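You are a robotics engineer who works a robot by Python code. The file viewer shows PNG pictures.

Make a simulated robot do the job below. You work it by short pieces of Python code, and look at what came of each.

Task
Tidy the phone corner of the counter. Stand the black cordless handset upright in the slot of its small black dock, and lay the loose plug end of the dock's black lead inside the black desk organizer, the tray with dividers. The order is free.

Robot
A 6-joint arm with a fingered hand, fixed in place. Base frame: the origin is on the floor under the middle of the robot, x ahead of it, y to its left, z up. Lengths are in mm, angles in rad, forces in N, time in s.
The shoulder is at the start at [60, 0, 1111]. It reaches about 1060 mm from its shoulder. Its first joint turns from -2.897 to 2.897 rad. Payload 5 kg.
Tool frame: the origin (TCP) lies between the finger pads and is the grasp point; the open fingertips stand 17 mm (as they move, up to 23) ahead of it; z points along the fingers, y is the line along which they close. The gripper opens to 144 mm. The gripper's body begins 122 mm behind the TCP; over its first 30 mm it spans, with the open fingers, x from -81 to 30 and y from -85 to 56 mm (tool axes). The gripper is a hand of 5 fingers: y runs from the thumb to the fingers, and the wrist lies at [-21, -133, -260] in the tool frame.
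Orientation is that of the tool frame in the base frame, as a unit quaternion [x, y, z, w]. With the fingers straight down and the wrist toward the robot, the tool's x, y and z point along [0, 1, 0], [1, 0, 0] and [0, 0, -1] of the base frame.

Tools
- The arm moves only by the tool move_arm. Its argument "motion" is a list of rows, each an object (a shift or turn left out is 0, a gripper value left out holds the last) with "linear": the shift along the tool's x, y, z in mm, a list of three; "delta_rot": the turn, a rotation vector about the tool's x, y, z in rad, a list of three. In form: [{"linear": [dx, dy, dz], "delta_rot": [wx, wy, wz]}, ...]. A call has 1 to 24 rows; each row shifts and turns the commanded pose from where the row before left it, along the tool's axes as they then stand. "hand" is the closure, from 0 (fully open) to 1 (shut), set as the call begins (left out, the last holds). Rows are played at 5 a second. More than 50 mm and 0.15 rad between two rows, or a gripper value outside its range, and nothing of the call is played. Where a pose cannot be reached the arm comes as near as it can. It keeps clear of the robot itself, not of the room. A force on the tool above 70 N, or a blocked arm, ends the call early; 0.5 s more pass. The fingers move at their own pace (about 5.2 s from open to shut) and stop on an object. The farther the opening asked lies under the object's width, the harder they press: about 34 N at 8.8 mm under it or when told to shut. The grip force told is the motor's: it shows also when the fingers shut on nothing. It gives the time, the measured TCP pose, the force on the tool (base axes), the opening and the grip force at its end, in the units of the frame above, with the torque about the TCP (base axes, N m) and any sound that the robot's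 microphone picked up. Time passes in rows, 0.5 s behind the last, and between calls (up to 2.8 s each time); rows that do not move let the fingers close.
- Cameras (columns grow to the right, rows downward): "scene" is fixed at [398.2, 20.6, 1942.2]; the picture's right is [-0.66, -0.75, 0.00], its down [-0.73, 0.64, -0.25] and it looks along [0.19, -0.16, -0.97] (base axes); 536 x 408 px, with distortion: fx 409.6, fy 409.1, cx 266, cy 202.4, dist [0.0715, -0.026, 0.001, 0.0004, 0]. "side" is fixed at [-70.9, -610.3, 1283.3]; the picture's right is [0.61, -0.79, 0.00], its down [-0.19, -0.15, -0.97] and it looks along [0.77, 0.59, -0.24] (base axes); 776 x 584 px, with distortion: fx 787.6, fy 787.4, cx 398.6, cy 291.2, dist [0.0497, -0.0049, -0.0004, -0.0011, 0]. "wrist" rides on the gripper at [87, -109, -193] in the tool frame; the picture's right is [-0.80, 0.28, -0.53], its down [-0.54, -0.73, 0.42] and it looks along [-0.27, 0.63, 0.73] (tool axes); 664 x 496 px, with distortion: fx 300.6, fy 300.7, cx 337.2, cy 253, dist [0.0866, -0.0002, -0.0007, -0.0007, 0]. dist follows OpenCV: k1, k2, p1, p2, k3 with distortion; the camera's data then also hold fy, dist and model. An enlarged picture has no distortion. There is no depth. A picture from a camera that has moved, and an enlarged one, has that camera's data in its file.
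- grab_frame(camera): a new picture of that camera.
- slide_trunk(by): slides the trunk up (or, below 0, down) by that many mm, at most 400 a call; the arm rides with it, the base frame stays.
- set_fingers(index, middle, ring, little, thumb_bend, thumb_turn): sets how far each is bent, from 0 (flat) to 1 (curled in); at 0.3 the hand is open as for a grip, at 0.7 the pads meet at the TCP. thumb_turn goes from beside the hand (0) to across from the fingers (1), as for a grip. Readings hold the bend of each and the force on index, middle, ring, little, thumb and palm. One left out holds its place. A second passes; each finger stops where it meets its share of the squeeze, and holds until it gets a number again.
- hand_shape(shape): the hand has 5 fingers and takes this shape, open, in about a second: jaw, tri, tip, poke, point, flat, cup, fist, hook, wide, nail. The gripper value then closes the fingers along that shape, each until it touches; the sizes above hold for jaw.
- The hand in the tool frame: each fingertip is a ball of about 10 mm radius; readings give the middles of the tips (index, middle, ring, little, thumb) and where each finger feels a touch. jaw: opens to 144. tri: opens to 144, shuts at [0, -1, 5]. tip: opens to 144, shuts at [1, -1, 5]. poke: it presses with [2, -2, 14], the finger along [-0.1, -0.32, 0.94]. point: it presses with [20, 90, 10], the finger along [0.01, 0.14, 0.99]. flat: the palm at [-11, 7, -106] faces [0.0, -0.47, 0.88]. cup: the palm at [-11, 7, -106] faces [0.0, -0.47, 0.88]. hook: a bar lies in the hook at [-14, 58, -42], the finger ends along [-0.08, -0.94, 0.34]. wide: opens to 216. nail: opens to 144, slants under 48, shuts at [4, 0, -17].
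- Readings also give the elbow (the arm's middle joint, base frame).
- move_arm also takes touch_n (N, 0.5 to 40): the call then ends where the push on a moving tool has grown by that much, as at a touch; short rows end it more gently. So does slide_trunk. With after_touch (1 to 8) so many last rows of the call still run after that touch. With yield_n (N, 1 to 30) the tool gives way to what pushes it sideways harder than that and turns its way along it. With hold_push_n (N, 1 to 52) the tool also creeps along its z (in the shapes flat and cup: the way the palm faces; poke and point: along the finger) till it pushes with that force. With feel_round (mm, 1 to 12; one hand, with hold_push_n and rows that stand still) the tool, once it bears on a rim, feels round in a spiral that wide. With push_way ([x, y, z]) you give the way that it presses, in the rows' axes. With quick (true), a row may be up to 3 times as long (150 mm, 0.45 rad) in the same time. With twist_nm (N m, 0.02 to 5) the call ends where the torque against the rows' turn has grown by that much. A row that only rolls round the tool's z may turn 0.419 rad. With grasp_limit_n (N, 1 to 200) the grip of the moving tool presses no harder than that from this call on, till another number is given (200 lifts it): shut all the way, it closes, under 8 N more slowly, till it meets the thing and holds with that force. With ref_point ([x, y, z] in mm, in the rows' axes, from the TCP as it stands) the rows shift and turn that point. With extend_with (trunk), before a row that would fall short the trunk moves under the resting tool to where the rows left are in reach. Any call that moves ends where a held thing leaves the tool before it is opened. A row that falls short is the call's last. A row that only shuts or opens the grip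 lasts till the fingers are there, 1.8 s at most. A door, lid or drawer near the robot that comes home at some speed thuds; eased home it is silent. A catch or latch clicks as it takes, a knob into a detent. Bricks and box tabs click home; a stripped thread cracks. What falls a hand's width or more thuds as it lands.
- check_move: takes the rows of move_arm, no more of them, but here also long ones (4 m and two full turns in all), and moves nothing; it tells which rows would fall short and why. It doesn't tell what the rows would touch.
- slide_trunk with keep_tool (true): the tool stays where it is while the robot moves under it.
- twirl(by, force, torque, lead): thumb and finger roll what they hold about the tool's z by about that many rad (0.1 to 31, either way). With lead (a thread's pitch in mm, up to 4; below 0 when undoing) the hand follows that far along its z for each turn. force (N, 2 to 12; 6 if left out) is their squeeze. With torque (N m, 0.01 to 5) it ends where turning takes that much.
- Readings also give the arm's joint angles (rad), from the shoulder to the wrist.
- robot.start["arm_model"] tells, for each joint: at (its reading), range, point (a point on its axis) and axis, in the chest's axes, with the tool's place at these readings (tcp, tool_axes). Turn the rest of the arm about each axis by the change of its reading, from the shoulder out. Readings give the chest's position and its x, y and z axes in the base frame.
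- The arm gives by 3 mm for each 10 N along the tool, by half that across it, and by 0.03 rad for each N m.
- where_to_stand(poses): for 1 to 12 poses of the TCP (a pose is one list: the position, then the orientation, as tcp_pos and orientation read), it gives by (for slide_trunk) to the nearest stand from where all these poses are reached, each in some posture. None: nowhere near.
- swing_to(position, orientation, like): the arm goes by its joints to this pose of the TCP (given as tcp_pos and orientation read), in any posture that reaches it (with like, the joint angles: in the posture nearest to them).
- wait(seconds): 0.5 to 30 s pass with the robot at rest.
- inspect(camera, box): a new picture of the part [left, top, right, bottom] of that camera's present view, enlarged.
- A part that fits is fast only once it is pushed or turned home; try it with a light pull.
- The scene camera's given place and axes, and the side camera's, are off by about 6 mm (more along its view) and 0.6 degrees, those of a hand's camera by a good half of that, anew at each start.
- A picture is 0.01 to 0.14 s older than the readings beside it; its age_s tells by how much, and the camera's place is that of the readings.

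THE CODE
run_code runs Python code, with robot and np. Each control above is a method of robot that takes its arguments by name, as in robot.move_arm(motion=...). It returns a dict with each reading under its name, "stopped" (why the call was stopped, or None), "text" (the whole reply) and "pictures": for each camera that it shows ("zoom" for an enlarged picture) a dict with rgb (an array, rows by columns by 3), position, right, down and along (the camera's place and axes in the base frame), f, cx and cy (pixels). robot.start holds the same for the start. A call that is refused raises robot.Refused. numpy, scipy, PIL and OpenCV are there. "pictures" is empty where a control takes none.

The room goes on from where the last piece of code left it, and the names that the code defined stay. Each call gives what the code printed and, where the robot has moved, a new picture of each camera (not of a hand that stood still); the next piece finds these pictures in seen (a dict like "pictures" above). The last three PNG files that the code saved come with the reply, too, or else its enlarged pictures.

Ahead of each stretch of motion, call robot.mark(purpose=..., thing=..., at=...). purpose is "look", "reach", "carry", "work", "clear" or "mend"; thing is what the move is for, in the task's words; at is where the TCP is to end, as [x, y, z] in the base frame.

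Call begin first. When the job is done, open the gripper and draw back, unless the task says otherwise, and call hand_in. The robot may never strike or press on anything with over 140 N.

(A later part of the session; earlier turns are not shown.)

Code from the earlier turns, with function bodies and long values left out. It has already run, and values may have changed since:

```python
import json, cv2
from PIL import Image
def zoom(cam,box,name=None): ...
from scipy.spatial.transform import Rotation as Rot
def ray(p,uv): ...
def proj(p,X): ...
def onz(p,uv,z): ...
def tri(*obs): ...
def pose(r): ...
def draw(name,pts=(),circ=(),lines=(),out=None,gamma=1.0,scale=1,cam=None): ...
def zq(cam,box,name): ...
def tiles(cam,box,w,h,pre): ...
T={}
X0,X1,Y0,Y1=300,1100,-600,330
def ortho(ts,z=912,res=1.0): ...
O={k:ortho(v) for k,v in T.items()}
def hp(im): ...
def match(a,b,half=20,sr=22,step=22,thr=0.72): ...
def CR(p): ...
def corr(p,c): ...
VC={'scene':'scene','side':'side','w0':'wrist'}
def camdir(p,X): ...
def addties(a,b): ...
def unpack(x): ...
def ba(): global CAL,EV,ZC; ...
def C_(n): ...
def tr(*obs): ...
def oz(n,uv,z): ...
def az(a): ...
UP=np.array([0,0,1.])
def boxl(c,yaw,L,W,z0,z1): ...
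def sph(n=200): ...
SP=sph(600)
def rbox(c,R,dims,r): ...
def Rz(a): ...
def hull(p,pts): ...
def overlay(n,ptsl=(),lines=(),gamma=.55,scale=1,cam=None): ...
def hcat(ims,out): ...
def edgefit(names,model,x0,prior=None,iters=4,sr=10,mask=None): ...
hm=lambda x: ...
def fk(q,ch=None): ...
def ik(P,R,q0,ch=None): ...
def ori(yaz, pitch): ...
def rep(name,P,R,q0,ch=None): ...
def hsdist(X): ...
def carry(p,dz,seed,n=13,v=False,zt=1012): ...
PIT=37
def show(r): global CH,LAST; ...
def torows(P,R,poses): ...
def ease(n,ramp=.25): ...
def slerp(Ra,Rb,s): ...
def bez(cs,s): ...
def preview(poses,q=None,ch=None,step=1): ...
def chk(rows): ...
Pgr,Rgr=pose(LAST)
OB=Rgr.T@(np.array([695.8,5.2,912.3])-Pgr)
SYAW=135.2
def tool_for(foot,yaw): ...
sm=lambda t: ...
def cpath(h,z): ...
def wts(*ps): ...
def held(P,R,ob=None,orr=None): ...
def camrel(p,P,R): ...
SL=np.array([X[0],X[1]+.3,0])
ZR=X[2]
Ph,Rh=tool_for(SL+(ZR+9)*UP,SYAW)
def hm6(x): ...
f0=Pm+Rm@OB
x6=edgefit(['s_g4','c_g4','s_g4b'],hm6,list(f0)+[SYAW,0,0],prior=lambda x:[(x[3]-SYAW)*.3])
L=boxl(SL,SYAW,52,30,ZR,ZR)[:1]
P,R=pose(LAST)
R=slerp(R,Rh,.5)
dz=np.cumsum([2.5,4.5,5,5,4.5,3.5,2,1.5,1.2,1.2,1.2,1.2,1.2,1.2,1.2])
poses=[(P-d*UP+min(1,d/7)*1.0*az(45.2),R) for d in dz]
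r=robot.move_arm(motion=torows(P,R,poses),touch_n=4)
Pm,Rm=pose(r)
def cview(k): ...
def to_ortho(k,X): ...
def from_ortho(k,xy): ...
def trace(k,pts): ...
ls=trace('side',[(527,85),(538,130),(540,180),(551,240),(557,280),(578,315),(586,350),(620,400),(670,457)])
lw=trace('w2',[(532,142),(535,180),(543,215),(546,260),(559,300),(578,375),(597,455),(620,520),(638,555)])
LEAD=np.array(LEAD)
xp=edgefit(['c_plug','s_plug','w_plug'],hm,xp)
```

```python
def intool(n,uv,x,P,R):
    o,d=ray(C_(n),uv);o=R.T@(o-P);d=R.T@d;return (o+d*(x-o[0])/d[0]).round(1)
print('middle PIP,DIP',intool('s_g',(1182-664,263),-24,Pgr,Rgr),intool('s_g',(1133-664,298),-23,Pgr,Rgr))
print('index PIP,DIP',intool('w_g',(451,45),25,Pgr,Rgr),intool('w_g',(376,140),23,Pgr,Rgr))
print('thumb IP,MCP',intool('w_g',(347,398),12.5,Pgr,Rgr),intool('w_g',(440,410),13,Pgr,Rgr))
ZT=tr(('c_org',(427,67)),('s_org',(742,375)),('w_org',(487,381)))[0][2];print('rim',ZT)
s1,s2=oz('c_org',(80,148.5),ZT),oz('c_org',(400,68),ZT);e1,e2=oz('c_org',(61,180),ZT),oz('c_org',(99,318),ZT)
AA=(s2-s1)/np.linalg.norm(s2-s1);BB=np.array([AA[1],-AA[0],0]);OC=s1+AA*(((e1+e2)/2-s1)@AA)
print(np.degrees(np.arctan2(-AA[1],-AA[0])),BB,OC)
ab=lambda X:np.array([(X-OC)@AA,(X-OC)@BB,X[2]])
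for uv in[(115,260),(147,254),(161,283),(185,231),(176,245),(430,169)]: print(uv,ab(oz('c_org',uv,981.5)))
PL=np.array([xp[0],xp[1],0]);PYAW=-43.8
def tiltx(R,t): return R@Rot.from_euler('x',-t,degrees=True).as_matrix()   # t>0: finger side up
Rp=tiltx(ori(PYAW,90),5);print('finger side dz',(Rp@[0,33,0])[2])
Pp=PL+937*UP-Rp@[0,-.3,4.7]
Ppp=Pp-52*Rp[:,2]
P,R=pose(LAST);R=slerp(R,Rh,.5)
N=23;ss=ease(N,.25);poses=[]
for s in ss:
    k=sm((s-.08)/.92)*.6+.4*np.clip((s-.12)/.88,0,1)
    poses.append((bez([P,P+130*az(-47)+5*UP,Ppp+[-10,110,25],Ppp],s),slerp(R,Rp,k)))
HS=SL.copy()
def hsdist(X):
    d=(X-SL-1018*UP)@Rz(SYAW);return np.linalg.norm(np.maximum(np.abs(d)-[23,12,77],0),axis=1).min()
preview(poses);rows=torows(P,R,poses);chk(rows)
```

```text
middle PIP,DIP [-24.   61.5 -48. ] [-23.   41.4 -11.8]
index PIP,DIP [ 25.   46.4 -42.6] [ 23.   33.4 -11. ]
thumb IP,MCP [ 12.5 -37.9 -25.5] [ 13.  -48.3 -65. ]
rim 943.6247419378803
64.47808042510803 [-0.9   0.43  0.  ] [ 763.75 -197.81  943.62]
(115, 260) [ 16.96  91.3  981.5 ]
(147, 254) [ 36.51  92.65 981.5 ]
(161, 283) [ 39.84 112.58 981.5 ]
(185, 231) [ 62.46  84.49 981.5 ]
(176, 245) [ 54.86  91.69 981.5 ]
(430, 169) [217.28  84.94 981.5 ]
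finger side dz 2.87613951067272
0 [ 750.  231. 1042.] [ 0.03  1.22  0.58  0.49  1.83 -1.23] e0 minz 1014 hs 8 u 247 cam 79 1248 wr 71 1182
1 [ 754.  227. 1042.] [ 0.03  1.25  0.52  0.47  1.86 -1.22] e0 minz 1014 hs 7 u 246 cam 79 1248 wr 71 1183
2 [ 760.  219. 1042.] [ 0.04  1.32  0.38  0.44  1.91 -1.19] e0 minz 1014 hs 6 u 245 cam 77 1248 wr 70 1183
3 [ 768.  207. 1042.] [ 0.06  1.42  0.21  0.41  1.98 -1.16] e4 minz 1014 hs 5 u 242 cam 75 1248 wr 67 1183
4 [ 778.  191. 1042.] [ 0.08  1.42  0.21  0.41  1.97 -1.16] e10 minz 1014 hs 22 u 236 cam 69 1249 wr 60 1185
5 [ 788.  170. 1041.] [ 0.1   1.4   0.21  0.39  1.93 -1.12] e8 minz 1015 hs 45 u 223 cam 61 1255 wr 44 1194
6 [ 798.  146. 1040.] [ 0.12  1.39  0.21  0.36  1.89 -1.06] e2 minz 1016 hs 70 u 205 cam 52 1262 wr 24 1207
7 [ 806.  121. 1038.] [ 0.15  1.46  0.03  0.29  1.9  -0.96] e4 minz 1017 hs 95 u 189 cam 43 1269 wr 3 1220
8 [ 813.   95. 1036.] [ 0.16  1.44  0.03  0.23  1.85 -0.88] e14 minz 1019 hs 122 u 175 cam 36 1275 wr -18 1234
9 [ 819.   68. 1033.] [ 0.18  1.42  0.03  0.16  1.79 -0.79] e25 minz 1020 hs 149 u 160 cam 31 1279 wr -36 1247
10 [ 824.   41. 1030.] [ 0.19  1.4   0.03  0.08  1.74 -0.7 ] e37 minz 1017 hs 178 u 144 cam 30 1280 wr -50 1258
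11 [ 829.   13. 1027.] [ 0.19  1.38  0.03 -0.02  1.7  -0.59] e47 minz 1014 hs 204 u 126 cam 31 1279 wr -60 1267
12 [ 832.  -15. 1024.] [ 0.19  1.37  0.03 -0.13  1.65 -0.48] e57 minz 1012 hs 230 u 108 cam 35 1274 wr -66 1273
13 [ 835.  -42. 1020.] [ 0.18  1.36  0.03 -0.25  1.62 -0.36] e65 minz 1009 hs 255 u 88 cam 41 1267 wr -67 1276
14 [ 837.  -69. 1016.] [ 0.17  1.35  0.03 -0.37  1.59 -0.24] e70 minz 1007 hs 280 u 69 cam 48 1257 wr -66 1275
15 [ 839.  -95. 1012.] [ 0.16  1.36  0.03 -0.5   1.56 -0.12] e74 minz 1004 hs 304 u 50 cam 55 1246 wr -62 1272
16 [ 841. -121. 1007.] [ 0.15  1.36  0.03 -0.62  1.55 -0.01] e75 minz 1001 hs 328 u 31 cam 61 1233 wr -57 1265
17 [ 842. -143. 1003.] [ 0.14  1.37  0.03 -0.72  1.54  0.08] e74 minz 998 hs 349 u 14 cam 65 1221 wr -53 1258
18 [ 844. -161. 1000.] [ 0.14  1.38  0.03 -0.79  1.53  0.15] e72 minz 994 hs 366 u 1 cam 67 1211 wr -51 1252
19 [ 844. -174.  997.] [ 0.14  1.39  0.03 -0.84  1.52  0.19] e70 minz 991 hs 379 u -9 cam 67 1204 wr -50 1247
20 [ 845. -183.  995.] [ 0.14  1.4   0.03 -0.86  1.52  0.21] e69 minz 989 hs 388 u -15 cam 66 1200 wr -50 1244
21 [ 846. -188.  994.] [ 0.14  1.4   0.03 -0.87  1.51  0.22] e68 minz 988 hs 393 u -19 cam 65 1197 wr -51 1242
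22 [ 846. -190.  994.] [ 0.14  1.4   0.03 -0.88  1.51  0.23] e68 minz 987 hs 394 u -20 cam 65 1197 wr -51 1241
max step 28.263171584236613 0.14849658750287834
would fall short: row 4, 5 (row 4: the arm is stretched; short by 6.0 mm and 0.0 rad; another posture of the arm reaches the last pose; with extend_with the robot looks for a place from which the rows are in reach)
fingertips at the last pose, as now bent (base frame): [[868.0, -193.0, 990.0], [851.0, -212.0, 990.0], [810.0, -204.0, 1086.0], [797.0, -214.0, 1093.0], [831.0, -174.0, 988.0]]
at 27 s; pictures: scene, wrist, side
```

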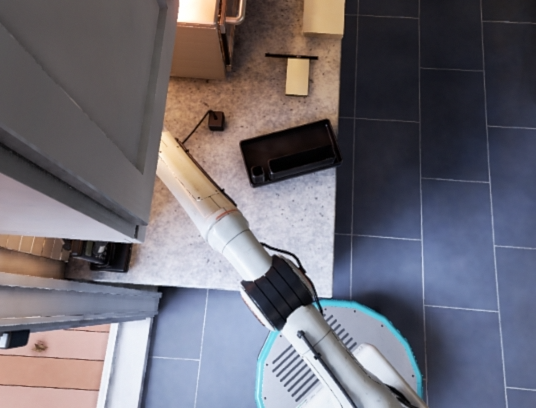

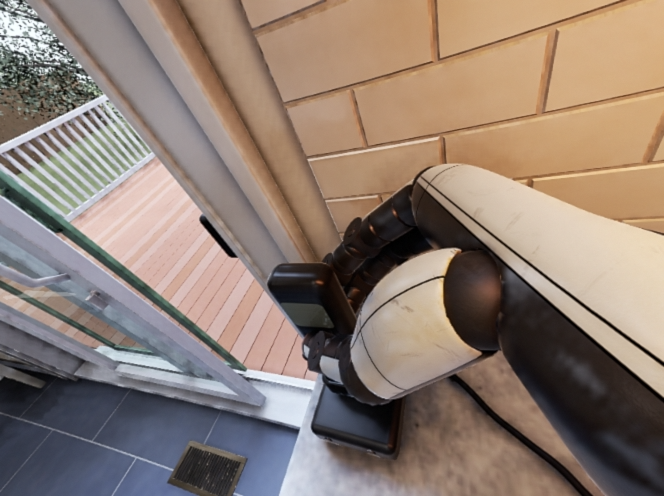

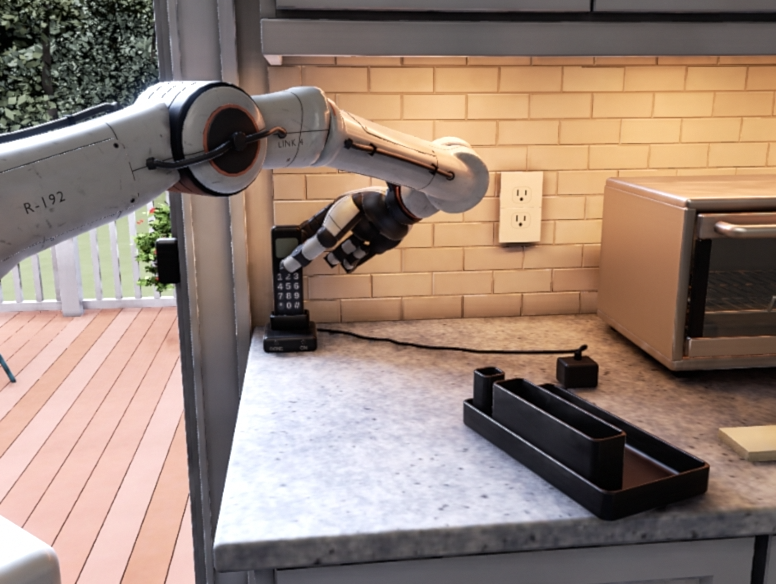

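```python
dR=R@ori(45.2,PIT).T
N=23;ss=ease(N,.2);poses=[]
for s in ss:
    ky=1-(1-s)**1.25;kp=s**1.3
    Rr=slerp(dR,np.eye(3),s)@tiltx(ori(45.2+(PYAW-45.2)*ky,PIT+(90-PIT)*kp),5*kp)
    poses.append((bez([P,P+105*az(-46)+8*UP,Ppp+[-25,130,20],Ppp],s),Rr))
preview(poses);rows=torows(P,R,poses);chk(rows)
FP=np.array([[12,41,5],[-13,41,5],[0,-42,4],[12,58,-14],[-13,58,-14],[12,72,-50],[-13,72,-50],[0,-52,-27]])
for Pq,Rq in poses[:9]:
    X=Pq+FP@Rq.T;print('clear hs %.0f wall %.0f'%(hsdist(X)-11,((np.array([851,277,0])-X)@az(45)).min()-13))
```

```text
0 [ 750.  231. 1042.] [ 0.03  1.19  0.62  0.5   1.81 -1.23] e0 minz 1014 hs 7 u 246 cam 78 1248 wr 69 1183
1 [ 754.  227. 1042.] [ 0.03  1.16  0.69  0.53  1.75 -1.22] e0 minz 1015 hs 8 u 243 cam 74 1249 wr 61 1184
2 [ 760.  219. 1043.] [ 0.05  1.1   0.78  0.58  1.67 -1.2 ] e0 minz 1016 hs 7 u 237 cam 67 1251 wr 48 1188
3 [ 767.  207. 1043.] [ 0.06  1.03  0.9   0.63  1.56 -1.18] e0 minz 1018 hs 8 u 228 cam 57 1253 wr 30 1193
4 [ 776.  191. 1043.] [ 0.08  0.95  1.03  0.7   1.42 -1.15] e0 minz 1020 hs 26 u 218 cam 46 1256 wr 7 1199
5 [ 784.  171. 1042.] [ 0.1   0.88  1.14  0.76  1.28 -1.12] e0 minz 1022 hs 46 u 210 cam 35 1259 wr -14 1206
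6 [ 792.  151. 1040.] [ 0.12  0.81  1.24  0.82  1.15 -1.09] e0 minz 1024 hs 66 u 201 cam 27 1260 wr -34 1212
7 [ 798.  128. 1038.] [ 0.13  0.75  1.32  0.86  1.02 -1.05] e0 minz 1026 hs 87 u 189 cam 20 1261 wr -51 1218
8 [ 804.  105. 1036.] [ 0.14  0.7   1.39  0.9   0.9  -1.  ] e0 minz 1025 hs 110 u 176 cam 15 1261 wr -66 1224
9 [ 809.   80. 1033.] [ 0.15  0.66  1.45  0.92  0.78 -0.95] e0 minz 1022 hs 133 u 161 cam 12 1260 wr -77 1229
10 [ 813.   55. 1030.] [ 0.15  0.63  1.5   0.92  0.66 -0.87] e0 minz 1020 hs 157 u 145 cam 12 1259 wr -86 1233
11 [ 817.   29. 1026.] [ 0.16  0.6   1.53  0.88  0.55 -0.76] e0 minz 1017 hs 182 u 128 cam 13 1256 wr -92 1237
12 [ 821.    2. 1023.] [ 0.16  0.58  1.54  0.78  0.45 -0.6 ] e0 minz 1014 hs 207 u 111 cam 16 1253 wr -95 1240
13 [ 824.  -24. 1019.] [ 0.16  0.58  1.55  0.59  0.37 -0.35] e0 minz 1011 hs 232 u 93 cam 20 1248 wr -96 1243
14 [ 827.  -51. 1015.] [ 0.16  0.58  1.54  0.29  0.32 -0.02] e0 minz 1007 hs 258 u 75 cam 25 1243 wr -94 1245
15 [ 830.  -77. 1011.] [ 0.15  0.59  1.52 -0.08  0.32  0.36] e0 minz 1004 hs 283 u 57 cam 32 1237 wr -90 1246
16 [ 833. -102. 1007.] [ 0.15  0.62  1.48 -0.39  0.38  0.64] e0 minz 1001 hs 308 u 39 cam 39 1230 wr -83 1246
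17 [ 836. -127. 1003.] [ 0.15  0.65  1.43 -0.61  0.46  0.81] e0 minz 997 hs 332 u 22 cam 46 1222 wr -76 1246
18 [ 839. -151. 1000.] [ 0.15  0.69  1.36 -0.75  0.56  0.89] e0 minz 994 hs 355 u 6 cam 54 1213 wr -67 1245
19 [ 842. -168.  997.] [ 0.15  0.73  1.3  -0.83  0.64  0.91] e0 minz 991 hs 373 u -6 cam 59 1206 wr -60 1243
20 [ 844. -180.  995.] [ 0.15  0.76  1.26 -0.87  0.7   0.91] e0 minz 989 hs 385 u -14 cam 63 1201 wr -55 1242
21 [ 845. -187.  994.] [ 0.15  0.77  1.23 -0.89  0.73  0.9 ] e0 minz 988 hs 392 u -18 cam 65 1198 wr -52 1241
22 [ 846. -190.  994.] [ 0.15  0.78  1.22 -0.9   0.74  0.9 ] e0 minz 987 hs 394 u -20 cam 65 1197 wr -51 1241
max step 26.96989097122938 0.11012038866622294
every row is in reach
fingertips at the last pose, as now bent (base frame): [[867.0, -193.0, 990.0], [851.0, -212.0, 990.0], [810.0, -205.0, 1086.0], [797.0, -214.0, 1092.0], [830.0, -174.0, 988.0]]
clear hs 18 wall 19
clear hs 18 wall 21
clear hs 18 wall 24
clear hs 18 wall 30
clear hs 28 wall 40
clear hs 42 wall 53
clear hs 59 wall 67
clear hs 77 wall 82
clear hs 97 wall 97
at 27 s; pictures: scene, wrist, side
```

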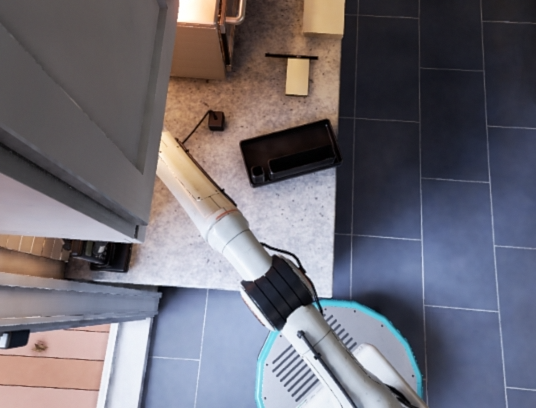

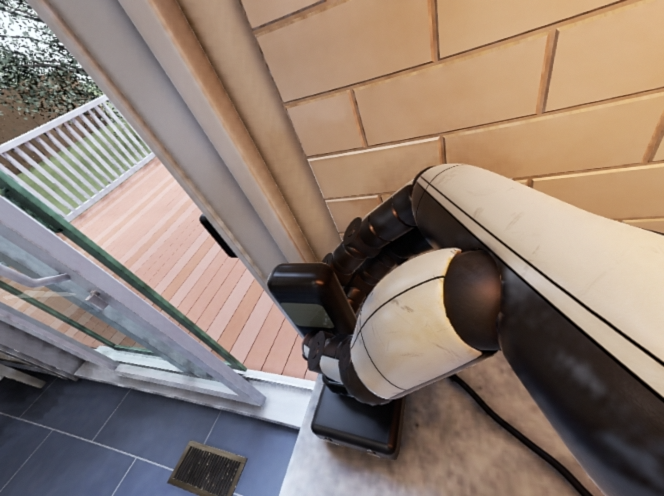

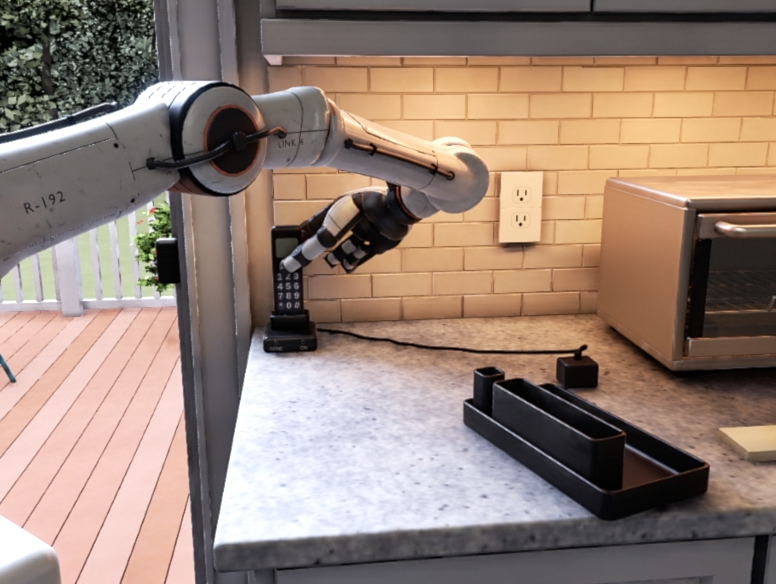

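```python
robot.mark(purpose='clear',thing='black cordless handset',at=P.round(1).tolist())
r=robot.move_arm(motion=[{}],hand=0.62);show(r)
if r['gripper_width']>45 and not r['stopped']:
    robot.mark(purpose='reach',thing="plug end of the dock's lead",at=Pp.round(1).tolist())
    r=robot.move_arm(motion=rows,hand=0.55);show(r)
    Pm,Rm=pose(r);print(Pm-Ppp,Rot.from_matrix(Rm@Rp.T).as_rotvec(degrees=True))
    zq('wrist',[250,220,400,400],'w_p2');zq('side',[500,260,670,400],'s_p2');zq('side',[215,200,385,365],'s_d6')
    tp=Pm+np.array(r['fingertips'])@Rm.T
    Image.fromarray(overlay('w_p2',[hm(xp)]+[t+10*SP for t in tp[[0,1,4]]])).save('k1.png')
    Image.fromarray(overlay('s_p2',[hm(xp)]+[t+10*SP for t in tp[[0,1,4]]])).save('k2.png')
    Image.fromarray(overlay('s_d6')).save('k3.png')
```

```text
time_s: 28.8
tcp_pos: [748.5, 232.4, 1041.4]
orientation: [0.341, 0.827, 0.167, -0.413]
force: [0.2, -0.1, -0.4]
mean force: [0.15, -0.05, 0.27]
torque: [-0.01, 0.02, -0.03]
gripper_width: 54.6
grip_force: 0.0
shape: tri
bend: [0.55, 0.55, 0.95, 0.96, 0.55, 1.0]
finger forces: [0.0, 0.1, 0.0, 0.0, 0.1, 0.1]
fingertips: [[12.1, 36.9, 5.3], [-11.4, 36.4, 4.8], [-34.9, -10.5, -78.0], [-52.1, -10.9, -88.5], [-0.5, -39.3, 3.9]]
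joint angles: [0.023, 1.185, 0.0, 0.635, 0.501, 1.81, -1.237]
elbow: [403.4, -7.2, 1247.2]
joints allow a turn about the tool's z of: [1.222, -0.175]
trunk travel left (down, up): [-559.0, 31.0]
chest position: [0.4, 0.2, 1150.5]
chest axes: [[1.0, 0.0, -0.002], [0.0, 1.0, -0.0006], [0.002, 0.0006, 1.0]]
time_s: 34.5
tcp_pos: [844.9, -188.2, 992.2]
orientation: [0.919, 0.392, 0.018, 0.041]
force: [0.0, -0.2, 0.1]
torque: [0.05, -0.01, 0.01]
gripper_width: 63.5
grip_force: 0.0
shape: tri
bend: [0.52, 0.52, 0.95, 0.96, 0.53, 1.0]
finger forces: [0.0, 0.1, 0.0, 0.1, 0.0, 0.1]
fingertips: [[12.7, 41.8, 5.9], [-11.8, 42.8, 4.6], [-34.9, -10.5, -78.0], [-51.8, -11.9, -87.8], [0.2, -43.5, 3.6]]
joint angles: [0.147, 0.766, 0.0, 1.239, -0.908, 0.73, 0.915]
elbow: [332.8, -40.7, 1376.7]
joints allow a turn about the tool's z of: [0.873, -0.349]
trunk travel left (down, up): [-559.0, 31.0]
chest position: [0.1, -0.4, 1150.5]
chest axes: [[1.0, 0.0, -0.0018], [0.0, 1.0, 0.0], [0.0018, 0.0, 1.0]]
[-0.89  1.46 -1.31] [-0.05 -0.13  0.  ]
at 35 s; pictures: scene, wrist, side, k1.png, k2.png, k3.png
```

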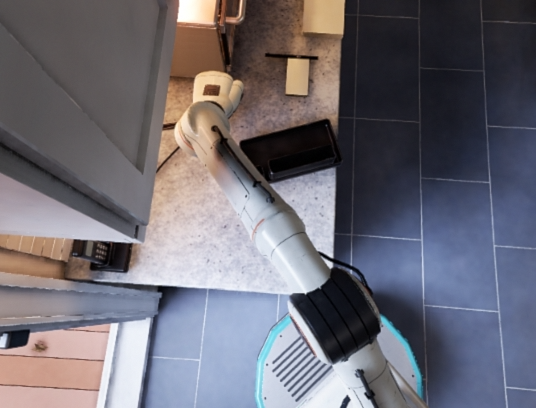

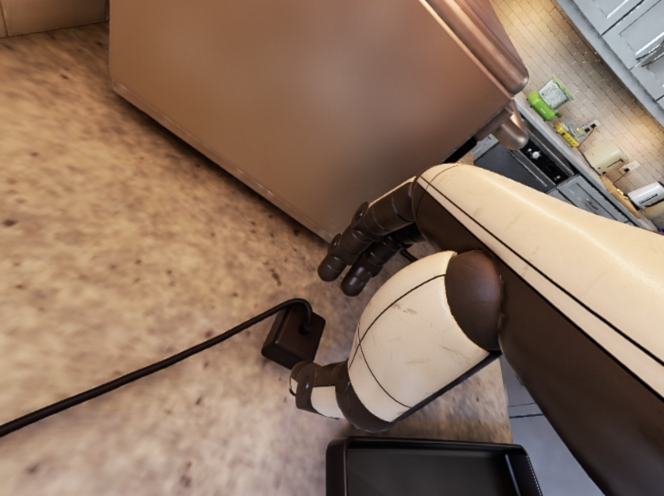

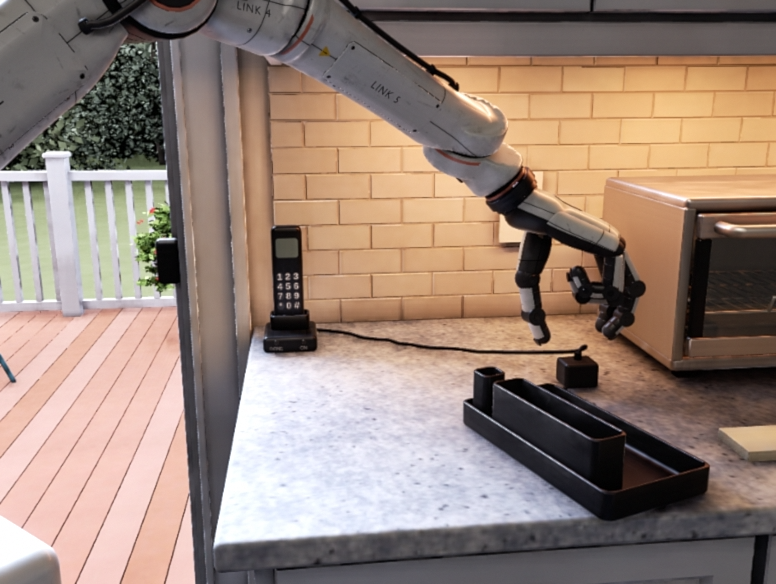

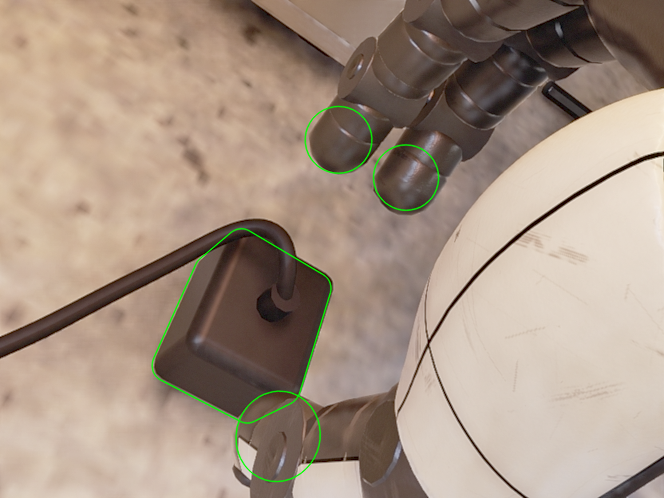

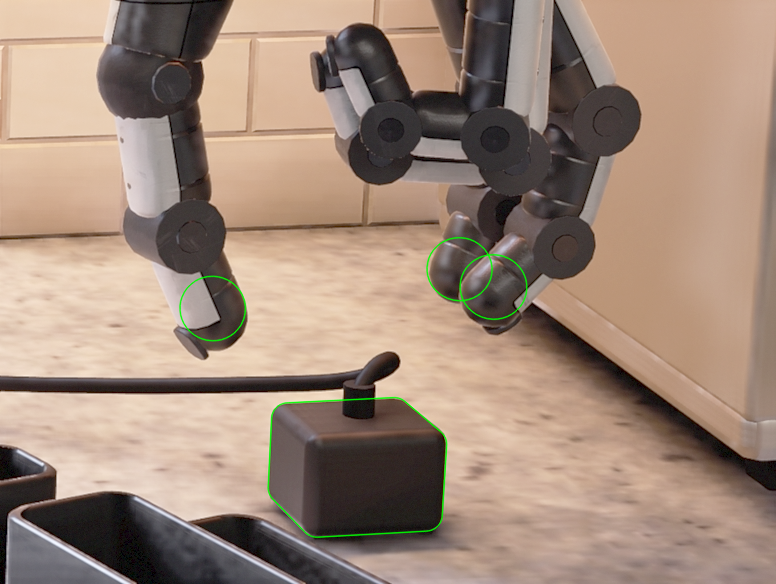

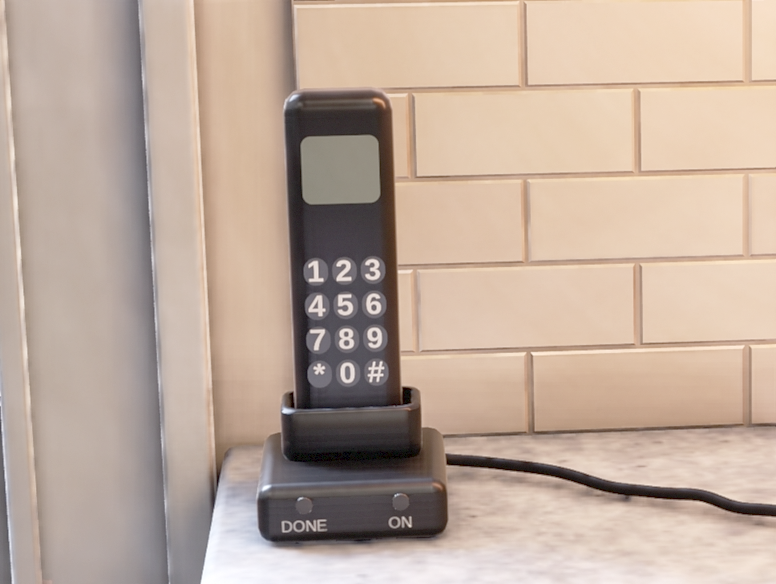

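```python
P=.5*(Pm+Ppp);R=slerp(Rm,Rp,.5)
Rp2=tiltx(ori(PYAW,90),1)
Pp2=PL+938*UP-Rp2@[0,-.5,4.7]
poses=[(P+(Pp2-P)*np.array([min(1,1.5*s),min(1,1.5*s),s]),slerp(R,Rp2,s)) for s in ease(7,.35)]
robot.mark(purpose='reach',thing="plug end of the dock's lead",at=Pp2.round(1).tolist())
r=robot.move_arm(motion=torows(P,R,poses));show(r)
Pm,Rm=pose(r);print(Rp2.T@(Pm-Pp2))
if not r['stopped'] and np.linalg.norm(Pm-Pp2)<3.5:
    r=robot.move_arm(motion=[{}]*3,hand=1.0,grasp_limit_n=12);show(r)
Pm,Rm=pose(r)
zq('wrist',[250,220,400,400],'w_p3');zq('side',[520,300,650,400],'s_p3')
tp=Pm+np.array(r['fingertips'])@Rm.T
Image.fromarray(overlay('w_p3',[hm(xp)])).save('l1.png')
Image.fromarray(overlay('s_p3',[hm(xp)]+[t+10*SP for t in tp[[0,1,4]]])).save('l2.png')
```

```text
time_s: 36.4
tcp_pos: [850.1, -193.1, 944.3]
orientation: [0.92, 0.392, 0.004, 0.008]
force: [-0.2, 0.5, 0.5]
torque: [0.01, 0.01, 0.0]
gripper_width: 63.5
grip_force: 0.0
shape: tri
bend: [0.52, 0.52, 0.95, 0.96, 0.53, 1.0]
finger forces: [0.1, 0.0, 0.1, 0.1, 0.1, 0.1]
fingertips: [[12.7, 41.8, 5.9], [-11.8, 42.8, 4.6], [-34.9, -10.5, -78.0], [-51.8, -11.9, -87.8], [0.2, -43.5, 3.6]]
joint angles: [0.168, 0.876, 0.0, 1.143, -0.81, 0.745, 0.815]
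elbow: [353.6, -47.6, 1346.1]
joints allow a turn about the tool's z of: [0.698, -0.349]
trunk travel left (down, up): [-559.0, 31.0]
chest position: [1.6, -0.2, 1150.1]
chest axes: [[1.0, 0.0, -0.0019], [0.0, 1.0, 0.0001], [0.0019, -0.0001, 1.0]]
[ 0.5   0.46 -1.58]
time_s: 38.5
tcp_pos: [849.9, -193.1, 944.2]
orientation: [0.92, 0.392, 0.004, 0.008]
force: [-1.2, 0.0, 0.0]
mean force: [-0.16, 0.02, -0.17]
torque: [0.0, 0.02, -0.02]
gripper_width: 40.3
grip_force: 12.5
shape: tri
bend: [0.59, 0.59, 1.0, 1.0, 0.59, 1.0]
finger forces: [5.7, 5.5, 0.0, 0.0, 11.4, 0.0]
fingertips: [[12.7, 30.2, 4.7], [-11.5, 29.8, 4.9], [-34.8, -9.2, -90.6], [-50.1, -9.6, -97.9], [0.1, -32.1, 3.8]]
touch: [[12.0, 21.9, 4.6], [-12.0, 22.6, 5.5], -, -, [-0.2, -23.9, 4.4]]
joint angles: [0.168, 0.876, 0.0, 1.145, -0.812, 0.745, 0.817]
elbow: [353.6, -47.6, 1346.1]
joints allow a turn about the tool's z of: [0.698, -0.349]
trunk travel left (down, up): [-559.0, 31.0]
chest position: [1.6, -0.1, 1150.1]
chest axes: [[1.0, 0.0, -0.0018], [0.0, 1.0, 0.0], [0.0018, 0.0, 1.0]]
at 38 s; pictures: scene, wrist, side, l1.png, l2.png
```

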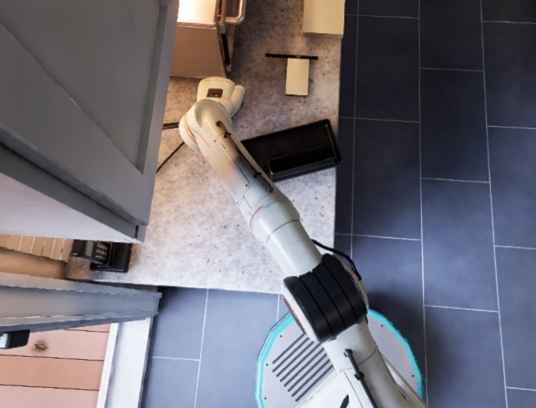

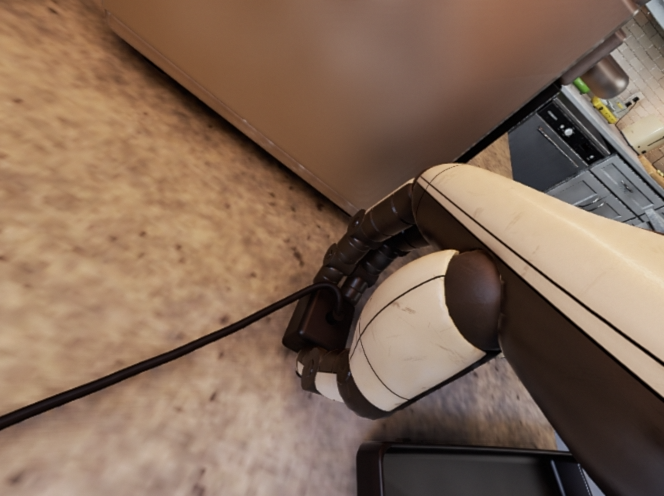

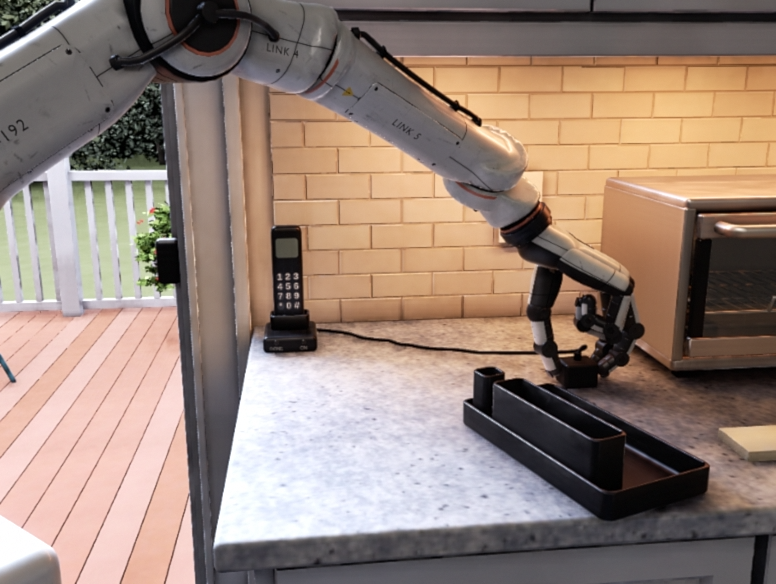

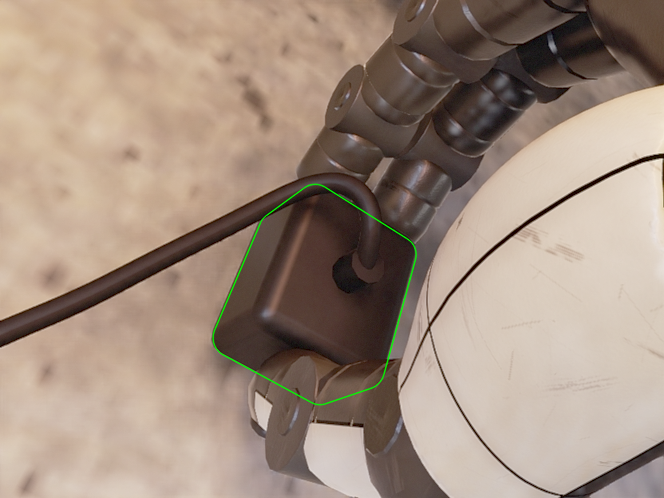

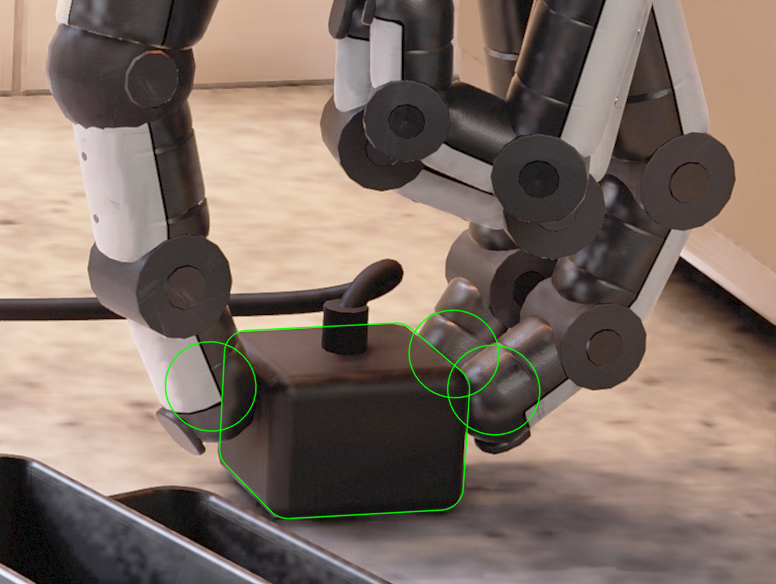

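```python
P=.7*Pm+.3*Pp2;R=slerp(Rm,Rp2,.5)
PB=R.T@(PL+913.5*UP-P);PR=R.T@Rz(PYAW)
def plug_tool(foot,yaw,tilt=0):
    Ro=Rz(yaw)@Rot.from_euler('y',-tilt,degrees=True).as_matrix();Rt=Ro@PR.T;return foot-Rt@PB,Rt
def heldp(P,R):
    Ro=R@PR;return rbox(P+R@PB+Ro[:,2]*16.9,Ro,[45.8,39.8,33.7],5)
OCg=np.array([OC[0],OC[1],0]);at_ab=lambda a,b,z:OCg+a*AA+b*BB+z*UP
G=at_ab(25,46,0)
N=21;hh=np.r_[0,ease(N-1,.25)]
poses=[plug_tool(PL+(G-PL)*hh[i]+(913.5+42*sm((i+1)/6))*UP,PYAW+(62-PYAW)*hh[i]) for i in range(N)]
rows=torows(P,R,poses);preview(poses,step=4)
for Pq,Rq in poses[::2]:
    print(ab(Pq+Rq@PB).round(),'thumb',ab(Pq+Rq@[0,-33,4]).round())
c=robot.check_move(motion=rows);print(c['text'])
zq('side',[240,280,640,420],'s_l0')
if 'every row' in c['text']:
    robot.mark(purpose='carry',thing="plug end of the dock's lead into the desk organizer",at=at_ab(36,46,952).round(1).tolist())
    r=robot.move_arm(motion=rows);show(r)
    Pm,Rm=pose(r);CMD=poses[-1];print(Pm-CMD[0])
    zq('wrist',[200,170,420,420],'w_p4');zq('side',[450,280,620,420],'s_p4');zq('side',[240,280,640,420],'s_l1')
    Image.fromarray(overlay('w_p4',[heldp(Pm,Rm)])).save('m1.png')
    Image.fromarray(overlay('s_p4',[heldp(Pm,Rm)])).save('m2.png')
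    hcat([overlay('s_l0'),overlay('s_l1')],'m3.png')
```

```text
0 [ 850. -193.  947.] [ 0.17  0.88  1.14 -0.81  0.75  0.81] e0 minz 942 hs 389 u -18 cam 65 1160 wr -51 1204
4 [ 835. -194.  983.] [ 0.21  0.76  1.25 -0.59  0.63  0.5 ] e0 minz 978 hs 391 u -23 cam 27 1195 wr -88 1240
8 [ 799. -195.  986.] [ 0.33  0.68  1.38  0.21  0.53 -0.64] e0 minz 981 hs 403 u -39 cam -75 1199 wr -169 1243
12 [ 762. -197.  986.] [ 0.44  0.71  1.33  0.49  0.89 -1.53] e0 minz 981 hs 386 u -61 cam -177 1199 wr -229 1243
16 [ 726. -199.  986.] [ 0.49  0.81  1.17  0.35  1.35 -2.06] e0 minz 981 hs 378 u -76 cam -258 1199 wr -256 1243
20 [ 712. -200.  986.] [ 0.5   0.86  1.08  0.24  1.54 -2.26] e0 minz 981 hs 379 u -76 cam -283 1199 wr -258 1243
[-41. -75. 917.] thumb [-52. -44. 942.]
[-39. -72. 934.] thumb [-48. -41. 960.]
[-34. -62. 952.] thumb [-38. -30. 978.]
[-26. -47. 956.] thumb [-22. -15. 981.]
[-17. -31. 956.] thumb [ -6.  -0. 981.]
[ -8. -14. 956.] thumb [ 10.  12. 981.]
[  1.   2. 956.] thumb [ 25.  23. 981.]
[ 10.  18. 956.] thumb [ 38.  33. 981.]
[ 18.  33. 956.] thumb [ 49.  41. 981.]
[ 23.  43. 956.] thumb [ 55.  46. 981.]
[ 25.  46. 956.] thumb [ 57.  48. 981.]
every row is in reach
fingertips at the last pose, as now bent (base frame): [[714.0, -167.0, 981.0], [736.0, -179.0, 981.0], [737.0, -225.0, 1076.0], [751.0, -233.0, 1084.0], [696.0, -228.0, 981.0]]
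time_s: 43.1
tcp_pos: [710.4, -199.6, 986.2]
orientation: [0.244, 0.97, 0.009, 0.0]
force: [0.4, 1.1, -0.4]
torque: [0.03, 0.01, -0.01]
gripper_width: 40.3
grip_force: 12.1
shape: tri
bend: [0.59, 0.59, 1.0, 1.0, 0.59, 1.0]
finger forces: [5.2, 5.6, 0.0, 0.0, 10.8, 0.0]
fingertips: [[12.7, 30.2, 4.7], [-11.5, 29.8, 4.9], [-35.7, -5.6, -92.6], [-53.2, -6.5, -100.2], [0.1, -32.1, 3.8]]
touch: [[12.4, 21.9, 5.0], [-11.8, 21.5, 5.4], -, -, [-0.3, -24.3, 4.1]]
joint angles: [0.503, 0.848, 0.0, 1.087, 0.244, 1.539, -2.258]
elbow: [317.1, -139.3, 1357.5]
joints allow a turn about the tool's z of: [1.222, -0.524]
trunk travel left (down, up): [-559.0, 31.0]
chest position: [1.3, -0.6, 1150.1]
chest axes: [[1.0, 0.0, -0.0016], [0.0, 1.0, 0.0004], [0.0016, -0.0004, 1.0]]
[-1.13  0.28  0.45]
at 43 s; pictures: scene, wrist, side, m1.png, m2.png, m3.png
```

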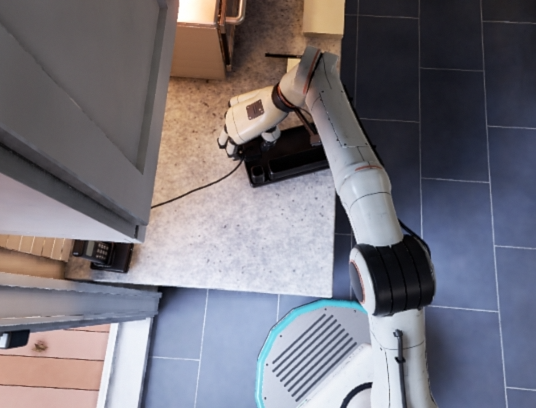

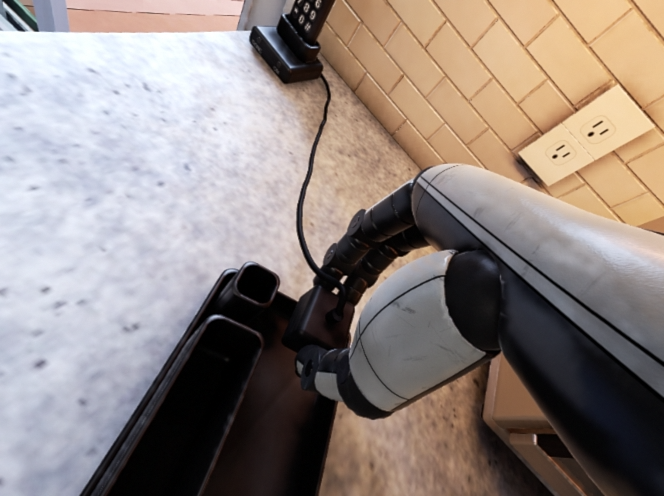

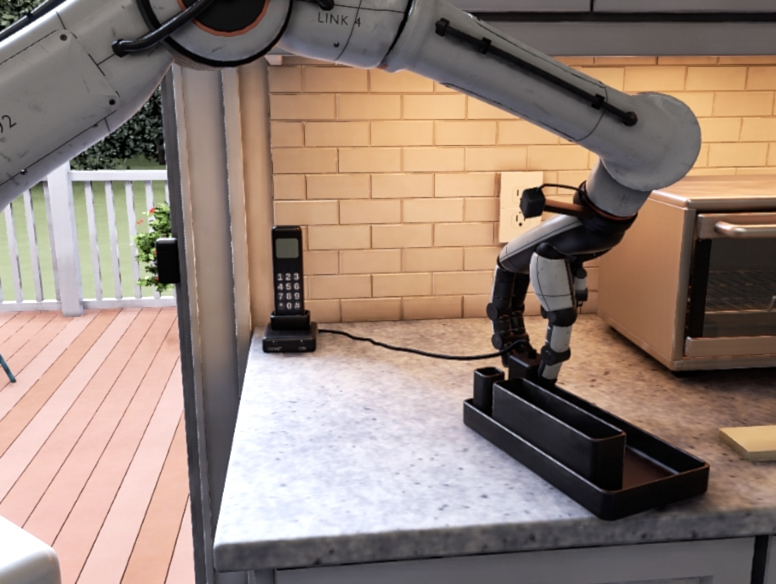

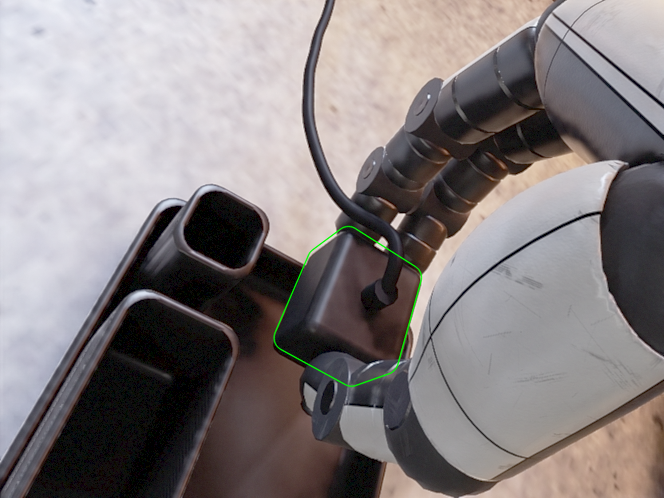

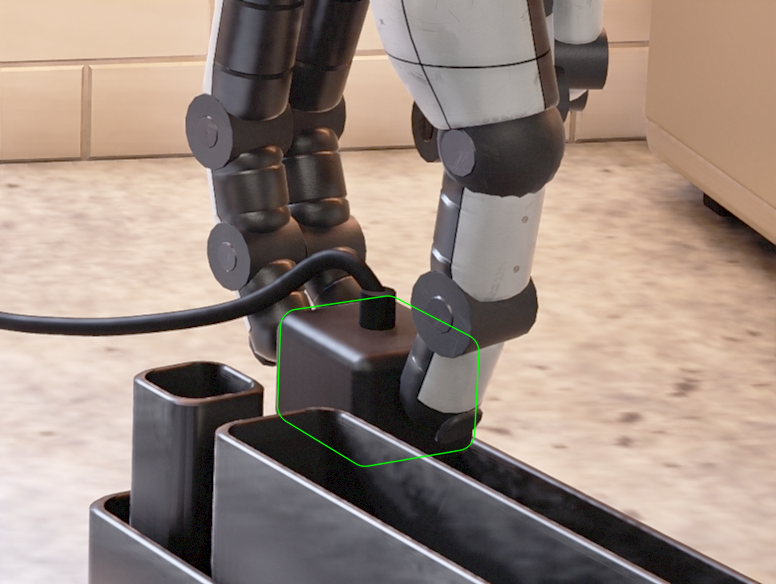

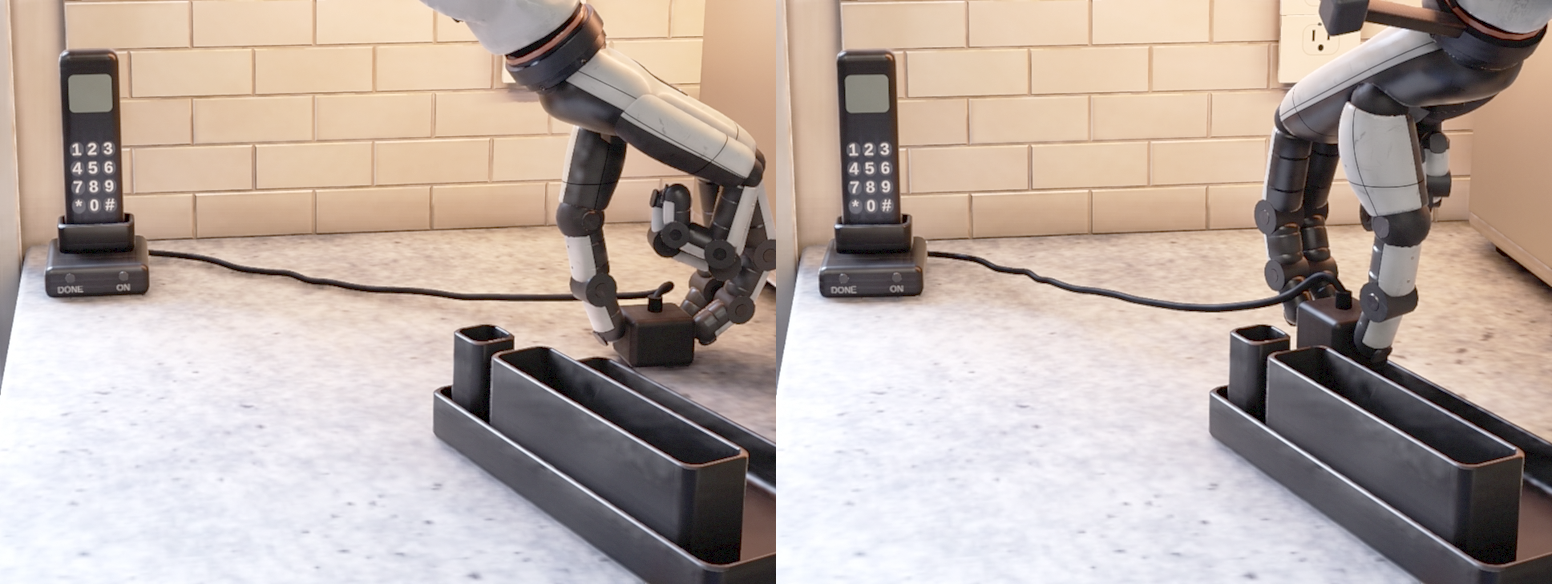

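```python
zq('scene',[88,235,136,276],'c_dock3');zq('side',[258,303,324,357],'s_dock3');zq('wrist',[235,10,365,130],'w_dock3');zq('scene',[140,115,300,235],'c_l3')
hcat([overlay('c_dock2'),overlay('c_dock3'),overlay('w_dock3')],'n1.png');hcat([overlay('s_dock2'),overlay('s_dock3')],'n2.png')
Image.fromarray(overlay('c_l3',[heldp(Pm,Rm)],lines=[[at_ab(a,b,943.6) for a,b in[(0,128),(0,0),(250,0)]]],scale=2)).save('n3.png')
```

```text
at 43 s; pictures: n1.png, n2.png, n3.png
```

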